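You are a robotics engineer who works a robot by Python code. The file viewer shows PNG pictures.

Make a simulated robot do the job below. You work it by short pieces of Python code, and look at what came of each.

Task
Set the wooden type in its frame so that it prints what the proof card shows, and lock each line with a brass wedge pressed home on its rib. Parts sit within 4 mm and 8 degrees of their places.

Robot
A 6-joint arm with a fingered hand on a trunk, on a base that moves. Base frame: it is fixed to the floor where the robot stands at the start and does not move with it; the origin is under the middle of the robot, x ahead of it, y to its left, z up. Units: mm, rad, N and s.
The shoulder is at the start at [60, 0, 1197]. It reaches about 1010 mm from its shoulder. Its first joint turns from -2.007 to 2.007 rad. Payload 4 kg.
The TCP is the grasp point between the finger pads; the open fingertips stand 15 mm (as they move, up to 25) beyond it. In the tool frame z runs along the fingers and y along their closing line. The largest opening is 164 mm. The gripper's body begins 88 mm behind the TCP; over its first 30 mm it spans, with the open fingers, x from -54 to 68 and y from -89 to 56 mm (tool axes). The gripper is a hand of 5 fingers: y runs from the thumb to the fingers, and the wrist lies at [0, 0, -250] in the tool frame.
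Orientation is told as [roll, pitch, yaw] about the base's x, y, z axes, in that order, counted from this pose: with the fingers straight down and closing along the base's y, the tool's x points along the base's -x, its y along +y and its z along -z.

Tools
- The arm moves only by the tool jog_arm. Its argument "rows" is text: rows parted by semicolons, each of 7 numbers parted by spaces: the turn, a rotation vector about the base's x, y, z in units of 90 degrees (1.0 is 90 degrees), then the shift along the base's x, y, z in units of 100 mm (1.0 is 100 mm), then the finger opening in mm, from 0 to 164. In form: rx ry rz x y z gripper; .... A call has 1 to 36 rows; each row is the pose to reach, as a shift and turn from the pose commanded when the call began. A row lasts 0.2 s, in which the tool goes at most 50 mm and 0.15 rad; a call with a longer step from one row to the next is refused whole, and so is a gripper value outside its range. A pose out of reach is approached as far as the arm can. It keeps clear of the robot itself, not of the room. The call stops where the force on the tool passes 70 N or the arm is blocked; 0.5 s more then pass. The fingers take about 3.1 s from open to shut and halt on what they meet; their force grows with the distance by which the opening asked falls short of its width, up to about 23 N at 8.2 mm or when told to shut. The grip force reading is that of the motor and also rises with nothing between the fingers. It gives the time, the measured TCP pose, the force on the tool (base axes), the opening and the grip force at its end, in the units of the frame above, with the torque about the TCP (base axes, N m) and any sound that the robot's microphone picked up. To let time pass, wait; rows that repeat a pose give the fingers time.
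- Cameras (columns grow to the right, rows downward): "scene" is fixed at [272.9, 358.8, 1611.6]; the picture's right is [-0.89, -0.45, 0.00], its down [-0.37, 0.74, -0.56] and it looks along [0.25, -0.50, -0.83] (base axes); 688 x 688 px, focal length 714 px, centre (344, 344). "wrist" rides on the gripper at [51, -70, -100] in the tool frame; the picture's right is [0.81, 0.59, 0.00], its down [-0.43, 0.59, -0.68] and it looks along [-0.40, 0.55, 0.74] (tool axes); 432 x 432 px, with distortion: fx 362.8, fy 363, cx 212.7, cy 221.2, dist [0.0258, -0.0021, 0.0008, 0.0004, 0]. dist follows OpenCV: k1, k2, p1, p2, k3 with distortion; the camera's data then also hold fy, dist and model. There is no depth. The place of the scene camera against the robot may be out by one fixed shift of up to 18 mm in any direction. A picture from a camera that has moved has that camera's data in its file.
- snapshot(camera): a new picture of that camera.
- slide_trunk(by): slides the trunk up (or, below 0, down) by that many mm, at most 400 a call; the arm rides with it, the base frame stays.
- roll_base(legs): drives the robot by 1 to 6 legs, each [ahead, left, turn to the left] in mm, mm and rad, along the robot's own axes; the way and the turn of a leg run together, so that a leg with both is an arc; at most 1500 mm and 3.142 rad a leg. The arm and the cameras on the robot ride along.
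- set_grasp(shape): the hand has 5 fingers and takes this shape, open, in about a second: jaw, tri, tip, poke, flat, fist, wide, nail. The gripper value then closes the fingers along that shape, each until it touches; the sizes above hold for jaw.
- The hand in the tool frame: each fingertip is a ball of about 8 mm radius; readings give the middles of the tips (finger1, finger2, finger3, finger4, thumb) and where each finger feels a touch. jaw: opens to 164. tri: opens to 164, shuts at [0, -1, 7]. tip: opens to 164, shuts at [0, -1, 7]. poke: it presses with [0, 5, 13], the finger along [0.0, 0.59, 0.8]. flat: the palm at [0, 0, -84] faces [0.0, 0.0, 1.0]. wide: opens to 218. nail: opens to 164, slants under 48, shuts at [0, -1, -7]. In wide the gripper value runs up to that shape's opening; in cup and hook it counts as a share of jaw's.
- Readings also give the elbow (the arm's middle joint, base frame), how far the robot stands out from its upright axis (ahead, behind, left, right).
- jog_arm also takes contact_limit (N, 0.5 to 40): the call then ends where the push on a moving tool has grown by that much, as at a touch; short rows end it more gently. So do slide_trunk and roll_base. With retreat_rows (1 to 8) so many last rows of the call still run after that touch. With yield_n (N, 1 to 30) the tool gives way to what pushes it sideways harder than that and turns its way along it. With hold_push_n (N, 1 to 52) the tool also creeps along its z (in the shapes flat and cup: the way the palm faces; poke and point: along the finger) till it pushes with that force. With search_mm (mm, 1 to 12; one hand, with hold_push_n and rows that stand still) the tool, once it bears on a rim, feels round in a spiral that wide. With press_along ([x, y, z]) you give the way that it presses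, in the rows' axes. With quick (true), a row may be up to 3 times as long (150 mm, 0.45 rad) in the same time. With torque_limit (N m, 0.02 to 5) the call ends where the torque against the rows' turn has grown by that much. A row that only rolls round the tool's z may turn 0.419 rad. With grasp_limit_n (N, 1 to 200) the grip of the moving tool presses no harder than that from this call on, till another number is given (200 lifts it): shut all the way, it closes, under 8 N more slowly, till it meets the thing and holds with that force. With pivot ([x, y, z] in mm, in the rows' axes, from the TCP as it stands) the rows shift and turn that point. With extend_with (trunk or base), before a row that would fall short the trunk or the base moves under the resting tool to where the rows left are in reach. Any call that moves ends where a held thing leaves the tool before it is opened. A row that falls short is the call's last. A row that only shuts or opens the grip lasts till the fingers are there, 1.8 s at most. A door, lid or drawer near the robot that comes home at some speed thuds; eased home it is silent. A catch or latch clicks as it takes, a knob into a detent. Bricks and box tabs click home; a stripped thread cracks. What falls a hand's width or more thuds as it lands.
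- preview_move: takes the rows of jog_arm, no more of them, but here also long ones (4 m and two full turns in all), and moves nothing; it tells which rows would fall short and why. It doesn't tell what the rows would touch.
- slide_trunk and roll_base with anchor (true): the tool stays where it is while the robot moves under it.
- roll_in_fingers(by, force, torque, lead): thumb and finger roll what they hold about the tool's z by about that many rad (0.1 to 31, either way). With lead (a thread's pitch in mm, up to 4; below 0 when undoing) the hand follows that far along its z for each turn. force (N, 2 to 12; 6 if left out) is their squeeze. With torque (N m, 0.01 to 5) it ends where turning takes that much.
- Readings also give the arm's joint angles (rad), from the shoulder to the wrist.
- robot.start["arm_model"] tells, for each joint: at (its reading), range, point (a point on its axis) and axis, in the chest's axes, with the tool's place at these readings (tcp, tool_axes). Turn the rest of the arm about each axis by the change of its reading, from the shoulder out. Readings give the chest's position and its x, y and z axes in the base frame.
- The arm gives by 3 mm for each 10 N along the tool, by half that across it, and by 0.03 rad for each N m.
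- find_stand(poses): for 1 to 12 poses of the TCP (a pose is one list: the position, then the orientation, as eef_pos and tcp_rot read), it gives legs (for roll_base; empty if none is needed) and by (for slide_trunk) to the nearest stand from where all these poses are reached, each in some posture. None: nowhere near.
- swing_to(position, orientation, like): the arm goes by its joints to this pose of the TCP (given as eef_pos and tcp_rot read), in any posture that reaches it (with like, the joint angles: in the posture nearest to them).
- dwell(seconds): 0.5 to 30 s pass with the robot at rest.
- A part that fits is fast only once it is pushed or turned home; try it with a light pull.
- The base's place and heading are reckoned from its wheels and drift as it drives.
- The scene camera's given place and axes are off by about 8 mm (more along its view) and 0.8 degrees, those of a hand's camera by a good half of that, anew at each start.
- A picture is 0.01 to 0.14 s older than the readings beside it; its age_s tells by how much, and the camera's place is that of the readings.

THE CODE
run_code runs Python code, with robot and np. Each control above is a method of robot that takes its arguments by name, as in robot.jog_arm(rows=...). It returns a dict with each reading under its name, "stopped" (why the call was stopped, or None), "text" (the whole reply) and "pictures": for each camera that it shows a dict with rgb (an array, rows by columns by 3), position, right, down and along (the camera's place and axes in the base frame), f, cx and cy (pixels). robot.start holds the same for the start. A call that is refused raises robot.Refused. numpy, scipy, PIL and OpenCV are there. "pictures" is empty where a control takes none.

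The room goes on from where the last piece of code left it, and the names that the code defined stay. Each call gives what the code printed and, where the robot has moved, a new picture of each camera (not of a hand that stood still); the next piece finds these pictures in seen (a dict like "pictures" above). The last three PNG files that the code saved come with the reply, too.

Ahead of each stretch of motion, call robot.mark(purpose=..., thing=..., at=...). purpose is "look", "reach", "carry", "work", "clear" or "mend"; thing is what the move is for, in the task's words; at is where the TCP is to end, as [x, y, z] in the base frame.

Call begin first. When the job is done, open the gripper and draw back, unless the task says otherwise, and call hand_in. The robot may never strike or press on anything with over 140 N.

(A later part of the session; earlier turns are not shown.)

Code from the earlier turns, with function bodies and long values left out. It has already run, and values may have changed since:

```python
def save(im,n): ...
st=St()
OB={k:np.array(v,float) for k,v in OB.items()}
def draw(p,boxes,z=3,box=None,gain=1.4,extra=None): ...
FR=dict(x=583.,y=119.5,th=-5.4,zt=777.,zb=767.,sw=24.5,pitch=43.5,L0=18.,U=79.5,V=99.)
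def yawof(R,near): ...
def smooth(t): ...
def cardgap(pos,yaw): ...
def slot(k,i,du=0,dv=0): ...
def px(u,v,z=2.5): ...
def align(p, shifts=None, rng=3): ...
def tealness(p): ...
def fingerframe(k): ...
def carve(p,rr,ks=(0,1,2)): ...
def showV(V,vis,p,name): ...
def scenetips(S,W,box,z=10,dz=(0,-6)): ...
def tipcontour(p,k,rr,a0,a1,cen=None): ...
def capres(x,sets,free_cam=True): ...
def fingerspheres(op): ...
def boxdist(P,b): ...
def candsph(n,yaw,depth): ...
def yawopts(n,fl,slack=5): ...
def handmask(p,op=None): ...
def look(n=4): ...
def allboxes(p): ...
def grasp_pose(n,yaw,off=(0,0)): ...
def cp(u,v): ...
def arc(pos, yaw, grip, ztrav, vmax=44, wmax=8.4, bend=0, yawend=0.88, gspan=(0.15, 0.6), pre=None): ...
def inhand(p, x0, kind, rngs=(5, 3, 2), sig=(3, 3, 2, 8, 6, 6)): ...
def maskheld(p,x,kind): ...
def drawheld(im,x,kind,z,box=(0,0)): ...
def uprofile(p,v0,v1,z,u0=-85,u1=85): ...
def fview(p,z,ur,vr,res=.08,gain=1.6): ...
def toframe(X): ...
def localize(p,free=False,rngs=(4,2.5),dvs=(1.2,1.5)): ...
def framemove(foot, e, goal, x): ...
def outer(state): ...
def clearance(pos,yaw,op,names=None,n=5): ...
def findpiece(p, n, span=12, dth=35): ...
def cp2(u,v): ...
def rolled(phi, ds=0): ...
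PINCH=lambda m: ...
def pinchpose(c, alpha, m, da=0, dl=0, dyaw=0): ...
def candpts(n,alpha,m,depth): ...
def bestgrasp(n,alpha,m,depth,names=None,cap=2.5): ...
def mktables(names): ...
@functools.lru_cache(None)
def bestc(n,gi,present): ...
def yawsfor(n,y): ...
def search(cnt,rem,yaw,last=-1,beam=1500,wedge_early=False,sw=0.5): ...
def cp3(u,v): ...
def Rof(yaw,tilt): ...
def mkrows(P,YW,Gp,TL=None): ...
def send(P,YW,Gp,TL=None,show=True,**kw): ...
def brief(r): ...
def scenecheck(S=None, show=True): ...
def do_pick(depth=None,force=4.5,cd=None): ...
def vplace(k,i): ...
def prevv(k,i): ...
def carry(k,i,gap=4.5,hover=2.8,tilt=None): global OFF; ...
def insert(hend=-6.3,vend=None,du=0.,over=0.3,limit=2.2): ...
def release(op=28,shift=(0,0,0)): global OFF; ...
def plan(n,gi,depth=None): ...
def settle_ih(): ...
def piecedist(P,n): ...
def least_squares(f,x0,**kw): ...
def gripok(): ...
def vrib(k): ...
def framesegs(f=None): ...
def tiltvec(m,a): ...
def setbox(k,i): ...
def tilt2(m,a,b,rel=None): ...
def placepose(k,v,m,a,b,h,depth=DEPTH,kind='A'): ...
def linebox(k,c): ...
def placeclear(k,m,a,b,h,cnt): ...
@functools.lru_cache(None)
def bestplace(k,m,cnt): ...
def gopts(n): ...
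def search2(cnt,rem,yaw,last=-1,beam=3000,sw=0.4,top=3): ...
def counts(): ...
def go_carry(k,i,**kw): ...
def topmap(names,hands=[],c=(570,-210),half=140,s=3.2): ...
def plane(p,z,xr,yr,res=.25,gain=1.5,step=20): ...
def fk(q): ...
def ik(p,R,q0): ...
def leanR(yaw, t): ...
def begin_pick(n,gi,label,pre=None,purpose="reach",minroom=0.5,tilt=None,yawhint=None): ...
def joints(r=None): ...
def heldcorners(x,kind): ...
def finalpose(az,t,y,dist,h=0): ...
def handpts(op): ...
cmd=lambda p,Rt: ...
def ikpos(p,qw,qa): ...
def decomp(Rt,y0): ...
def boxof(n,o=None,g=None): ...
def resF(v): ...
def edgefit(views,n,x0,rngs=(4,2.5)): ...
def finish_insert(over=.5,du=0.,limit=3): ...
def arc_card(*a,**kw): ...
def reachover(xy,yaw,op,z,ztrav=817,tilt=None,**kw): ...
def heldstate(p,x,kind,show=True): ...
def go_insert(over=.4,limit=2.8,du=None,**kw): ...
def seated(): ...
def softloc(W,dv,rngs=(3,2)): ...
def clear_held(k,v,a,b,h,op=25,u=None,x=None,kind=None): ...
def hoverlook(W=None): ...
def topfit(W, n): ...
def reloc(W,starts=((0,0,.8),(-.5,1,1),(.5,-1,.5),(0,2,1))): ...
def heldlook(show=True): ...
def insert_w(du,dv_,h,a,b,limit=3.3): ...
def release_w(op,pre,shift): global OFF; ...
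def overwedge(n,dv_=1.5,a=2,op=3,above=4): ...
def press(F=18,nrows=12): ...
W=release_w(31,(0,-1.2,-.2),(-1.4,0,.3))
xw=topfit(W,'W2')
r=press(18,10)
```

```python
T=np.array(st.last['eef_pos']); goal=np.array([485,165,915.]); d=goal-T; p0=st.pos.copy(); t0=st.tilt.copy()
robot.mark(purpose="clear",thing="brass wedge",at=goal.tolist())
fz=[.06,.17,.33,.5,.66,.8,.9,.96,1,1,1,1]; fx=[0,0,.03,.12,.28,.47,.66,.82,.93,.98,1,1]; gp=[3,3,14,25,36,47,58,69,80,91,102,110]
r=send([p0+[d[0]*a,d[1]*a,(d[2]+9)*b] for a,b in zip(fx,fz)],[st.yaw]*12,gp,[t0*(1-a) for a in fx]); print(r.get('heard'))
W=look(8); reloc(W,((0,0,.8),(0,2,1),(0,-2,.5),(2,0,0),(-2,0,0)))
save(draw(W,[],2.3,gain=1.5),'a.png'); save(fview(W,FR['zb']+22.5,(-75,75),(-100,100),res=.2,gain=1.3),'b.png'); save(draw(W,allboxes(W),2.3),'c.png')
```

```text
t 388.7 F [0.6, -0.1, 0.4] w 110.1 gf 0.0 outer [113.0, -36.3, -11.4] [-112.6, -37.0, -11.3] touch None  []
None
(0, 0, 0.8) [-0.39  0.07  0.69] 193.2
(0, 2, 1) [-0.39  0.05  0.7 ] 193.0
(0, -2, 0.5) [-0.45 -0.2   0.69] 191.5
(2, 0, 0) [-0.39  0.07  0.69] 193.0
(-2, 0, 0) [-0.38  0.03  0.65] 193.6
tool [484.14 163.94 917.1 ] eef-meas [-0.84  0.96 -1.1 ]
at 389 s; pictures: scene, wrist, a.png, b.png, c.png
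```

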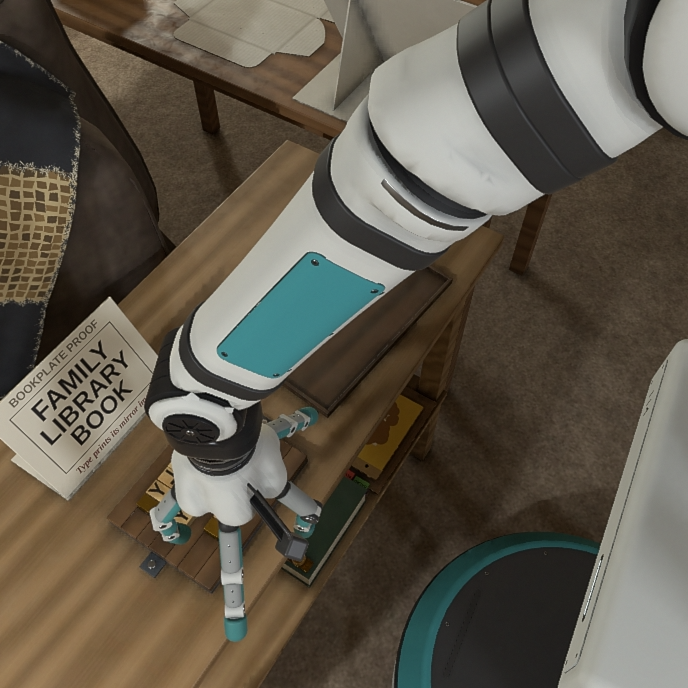

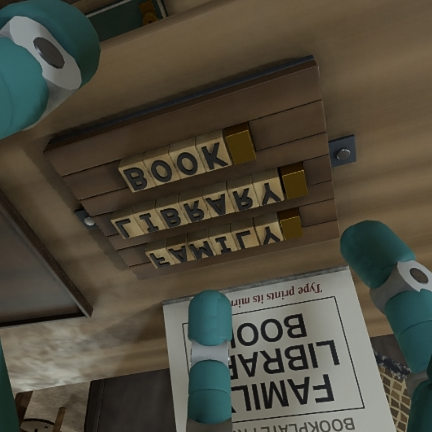

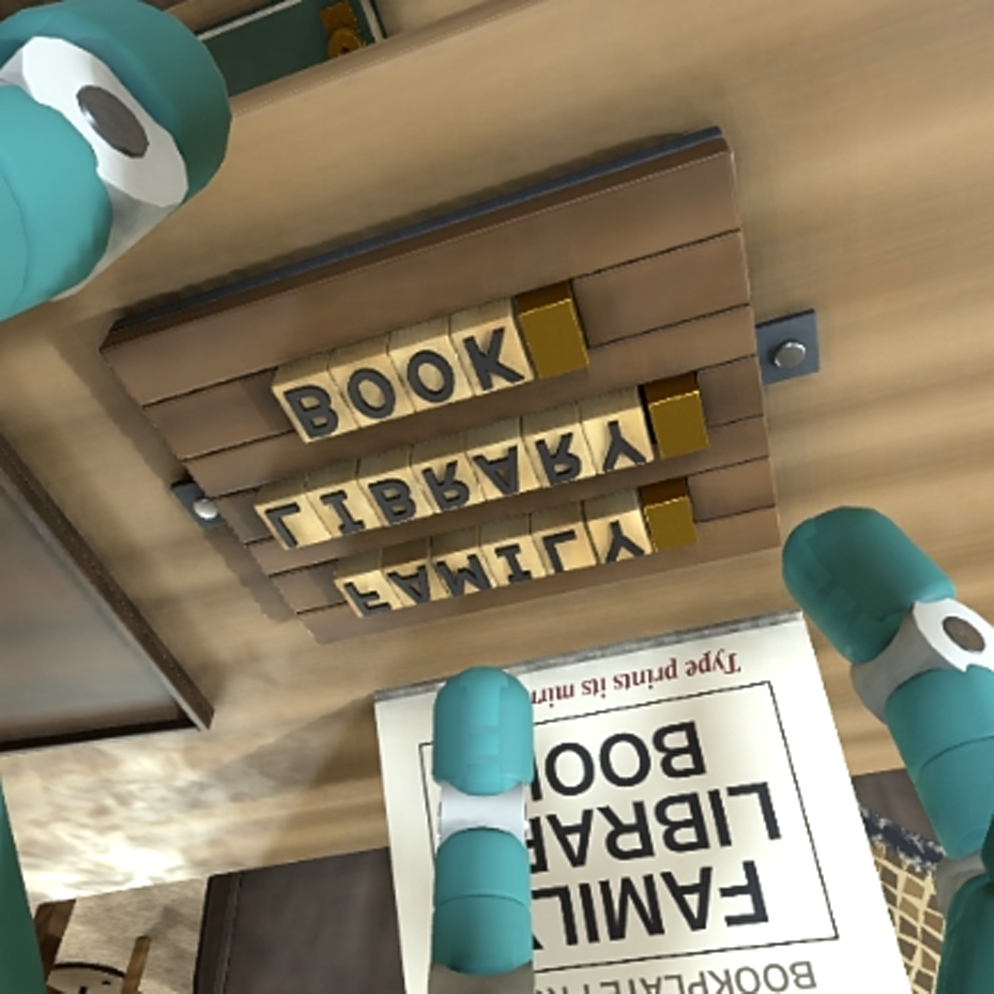

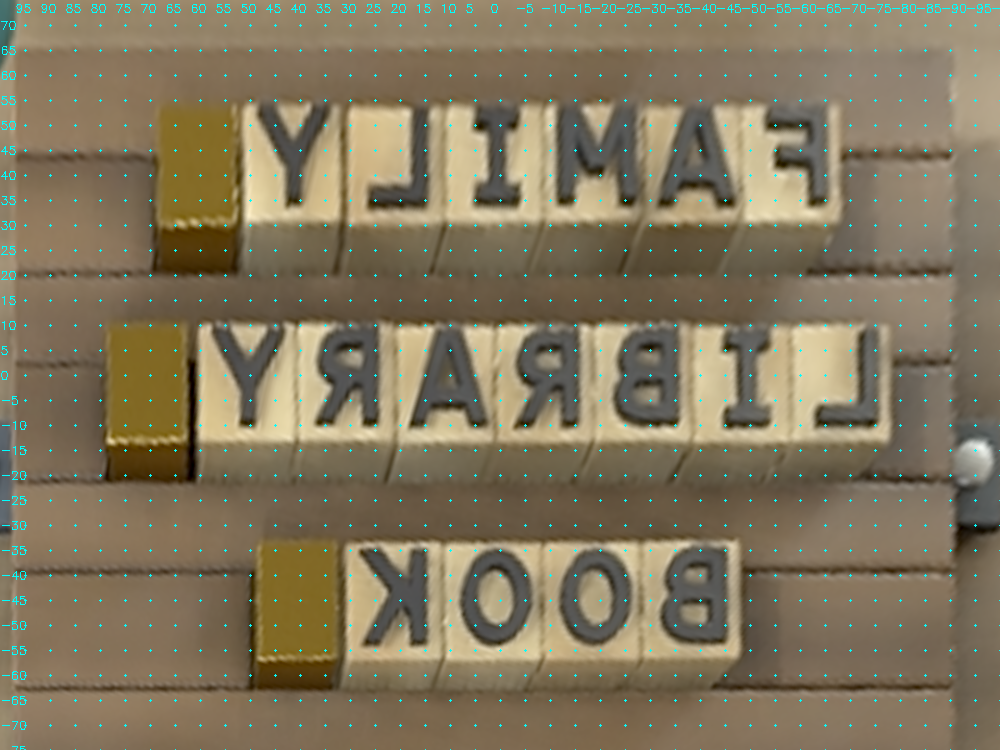

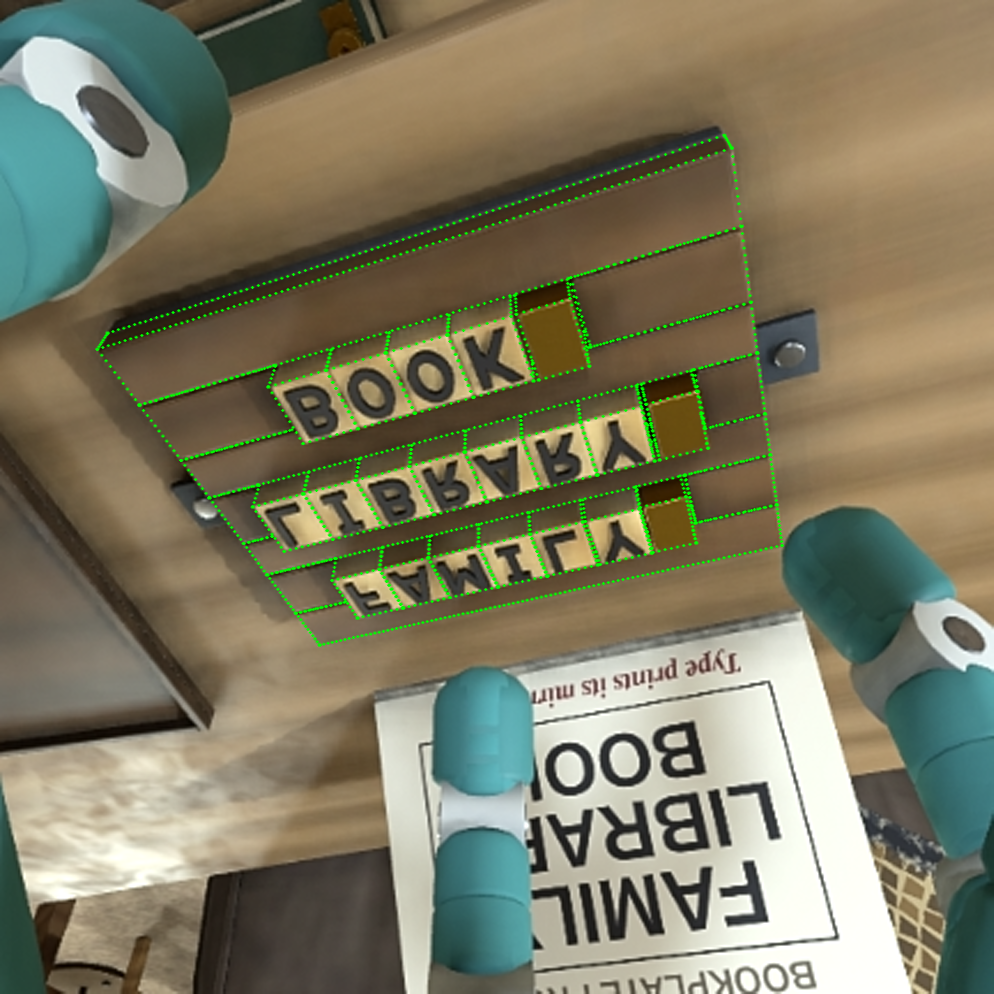

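```python
from PIL import Image
for cam in ("scene","wrist"):
    r = robot.snapshot(camera=cam)
    p = r["pictures"][cam]
    im = Image.fromarray(np.asarray(p["rgb"]).astype("uint8"))
    im = im.resize((im.width*2, im.height*2), Image.LANCZOS)
    im.save(f"final_{cam}.png")
print(r["text"][:1200])
```

```text
taken
at 389 s; pictures: final_scene.png, final_wrist.png
```

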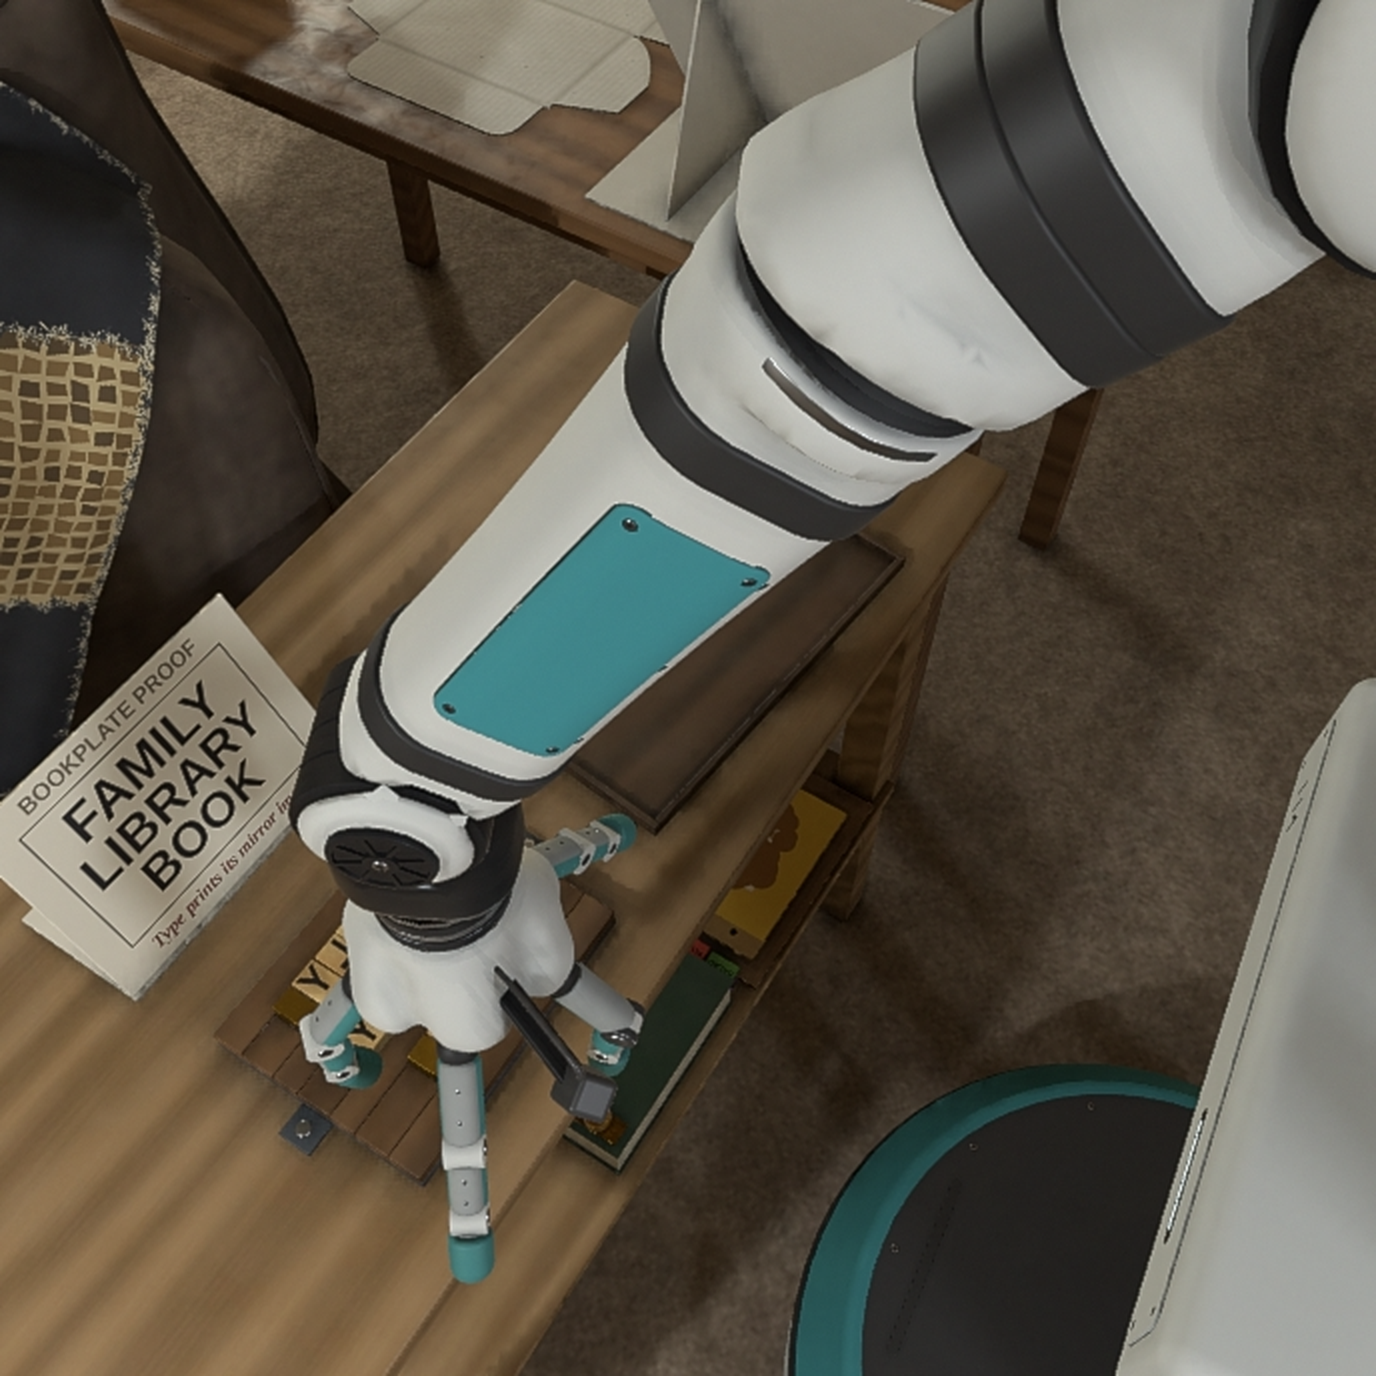

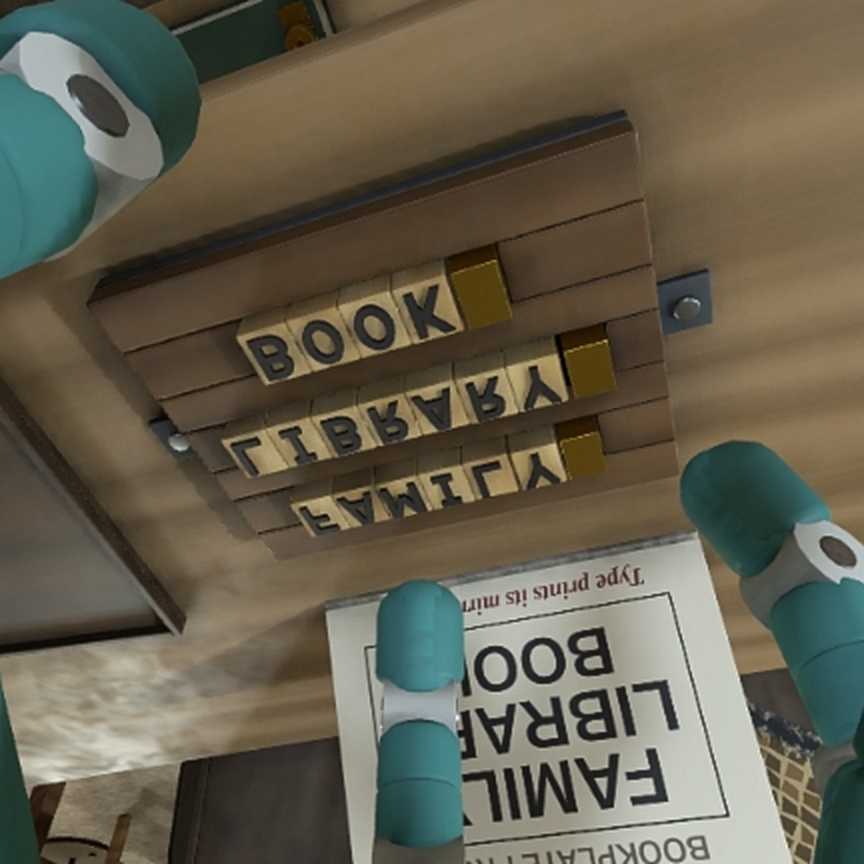

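```python
im = Image.open("final_wrist.png").crop((170,190,690,610)).transpose(Image.FLIP_TOP_BOTTOM).rotate(16, Image.BICUBIC, expand=True)
im = im.resize((im.width*2, im.height*2), Image.LANCZOS)
im.save("as_printed.png")
```

```text
at 389 s; pictures: as_printed.png
```

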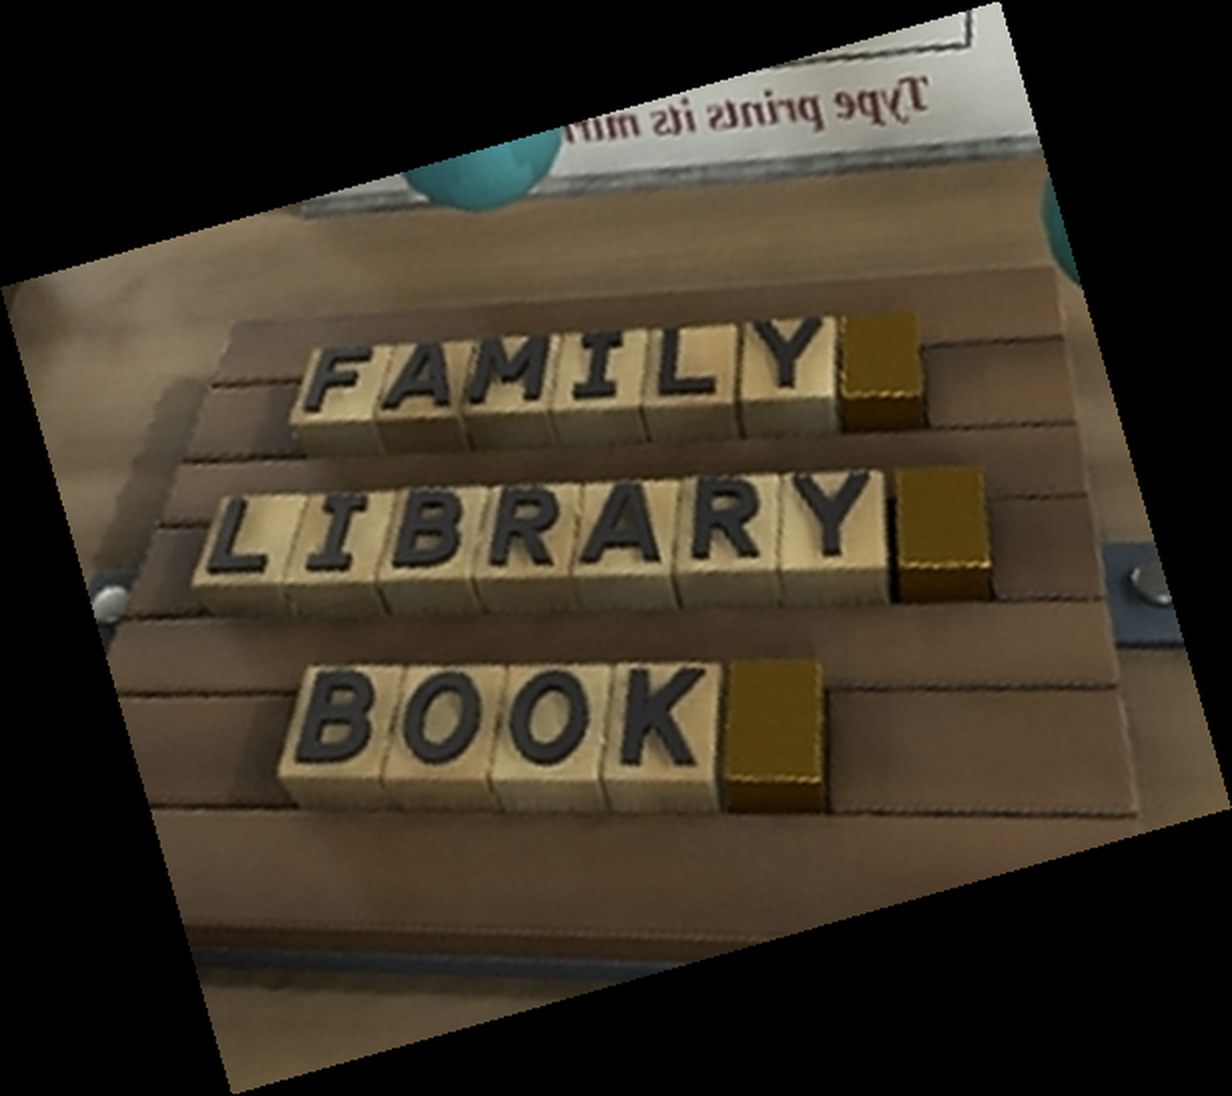

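Request:
hand_in()

```text
Handed in.
```

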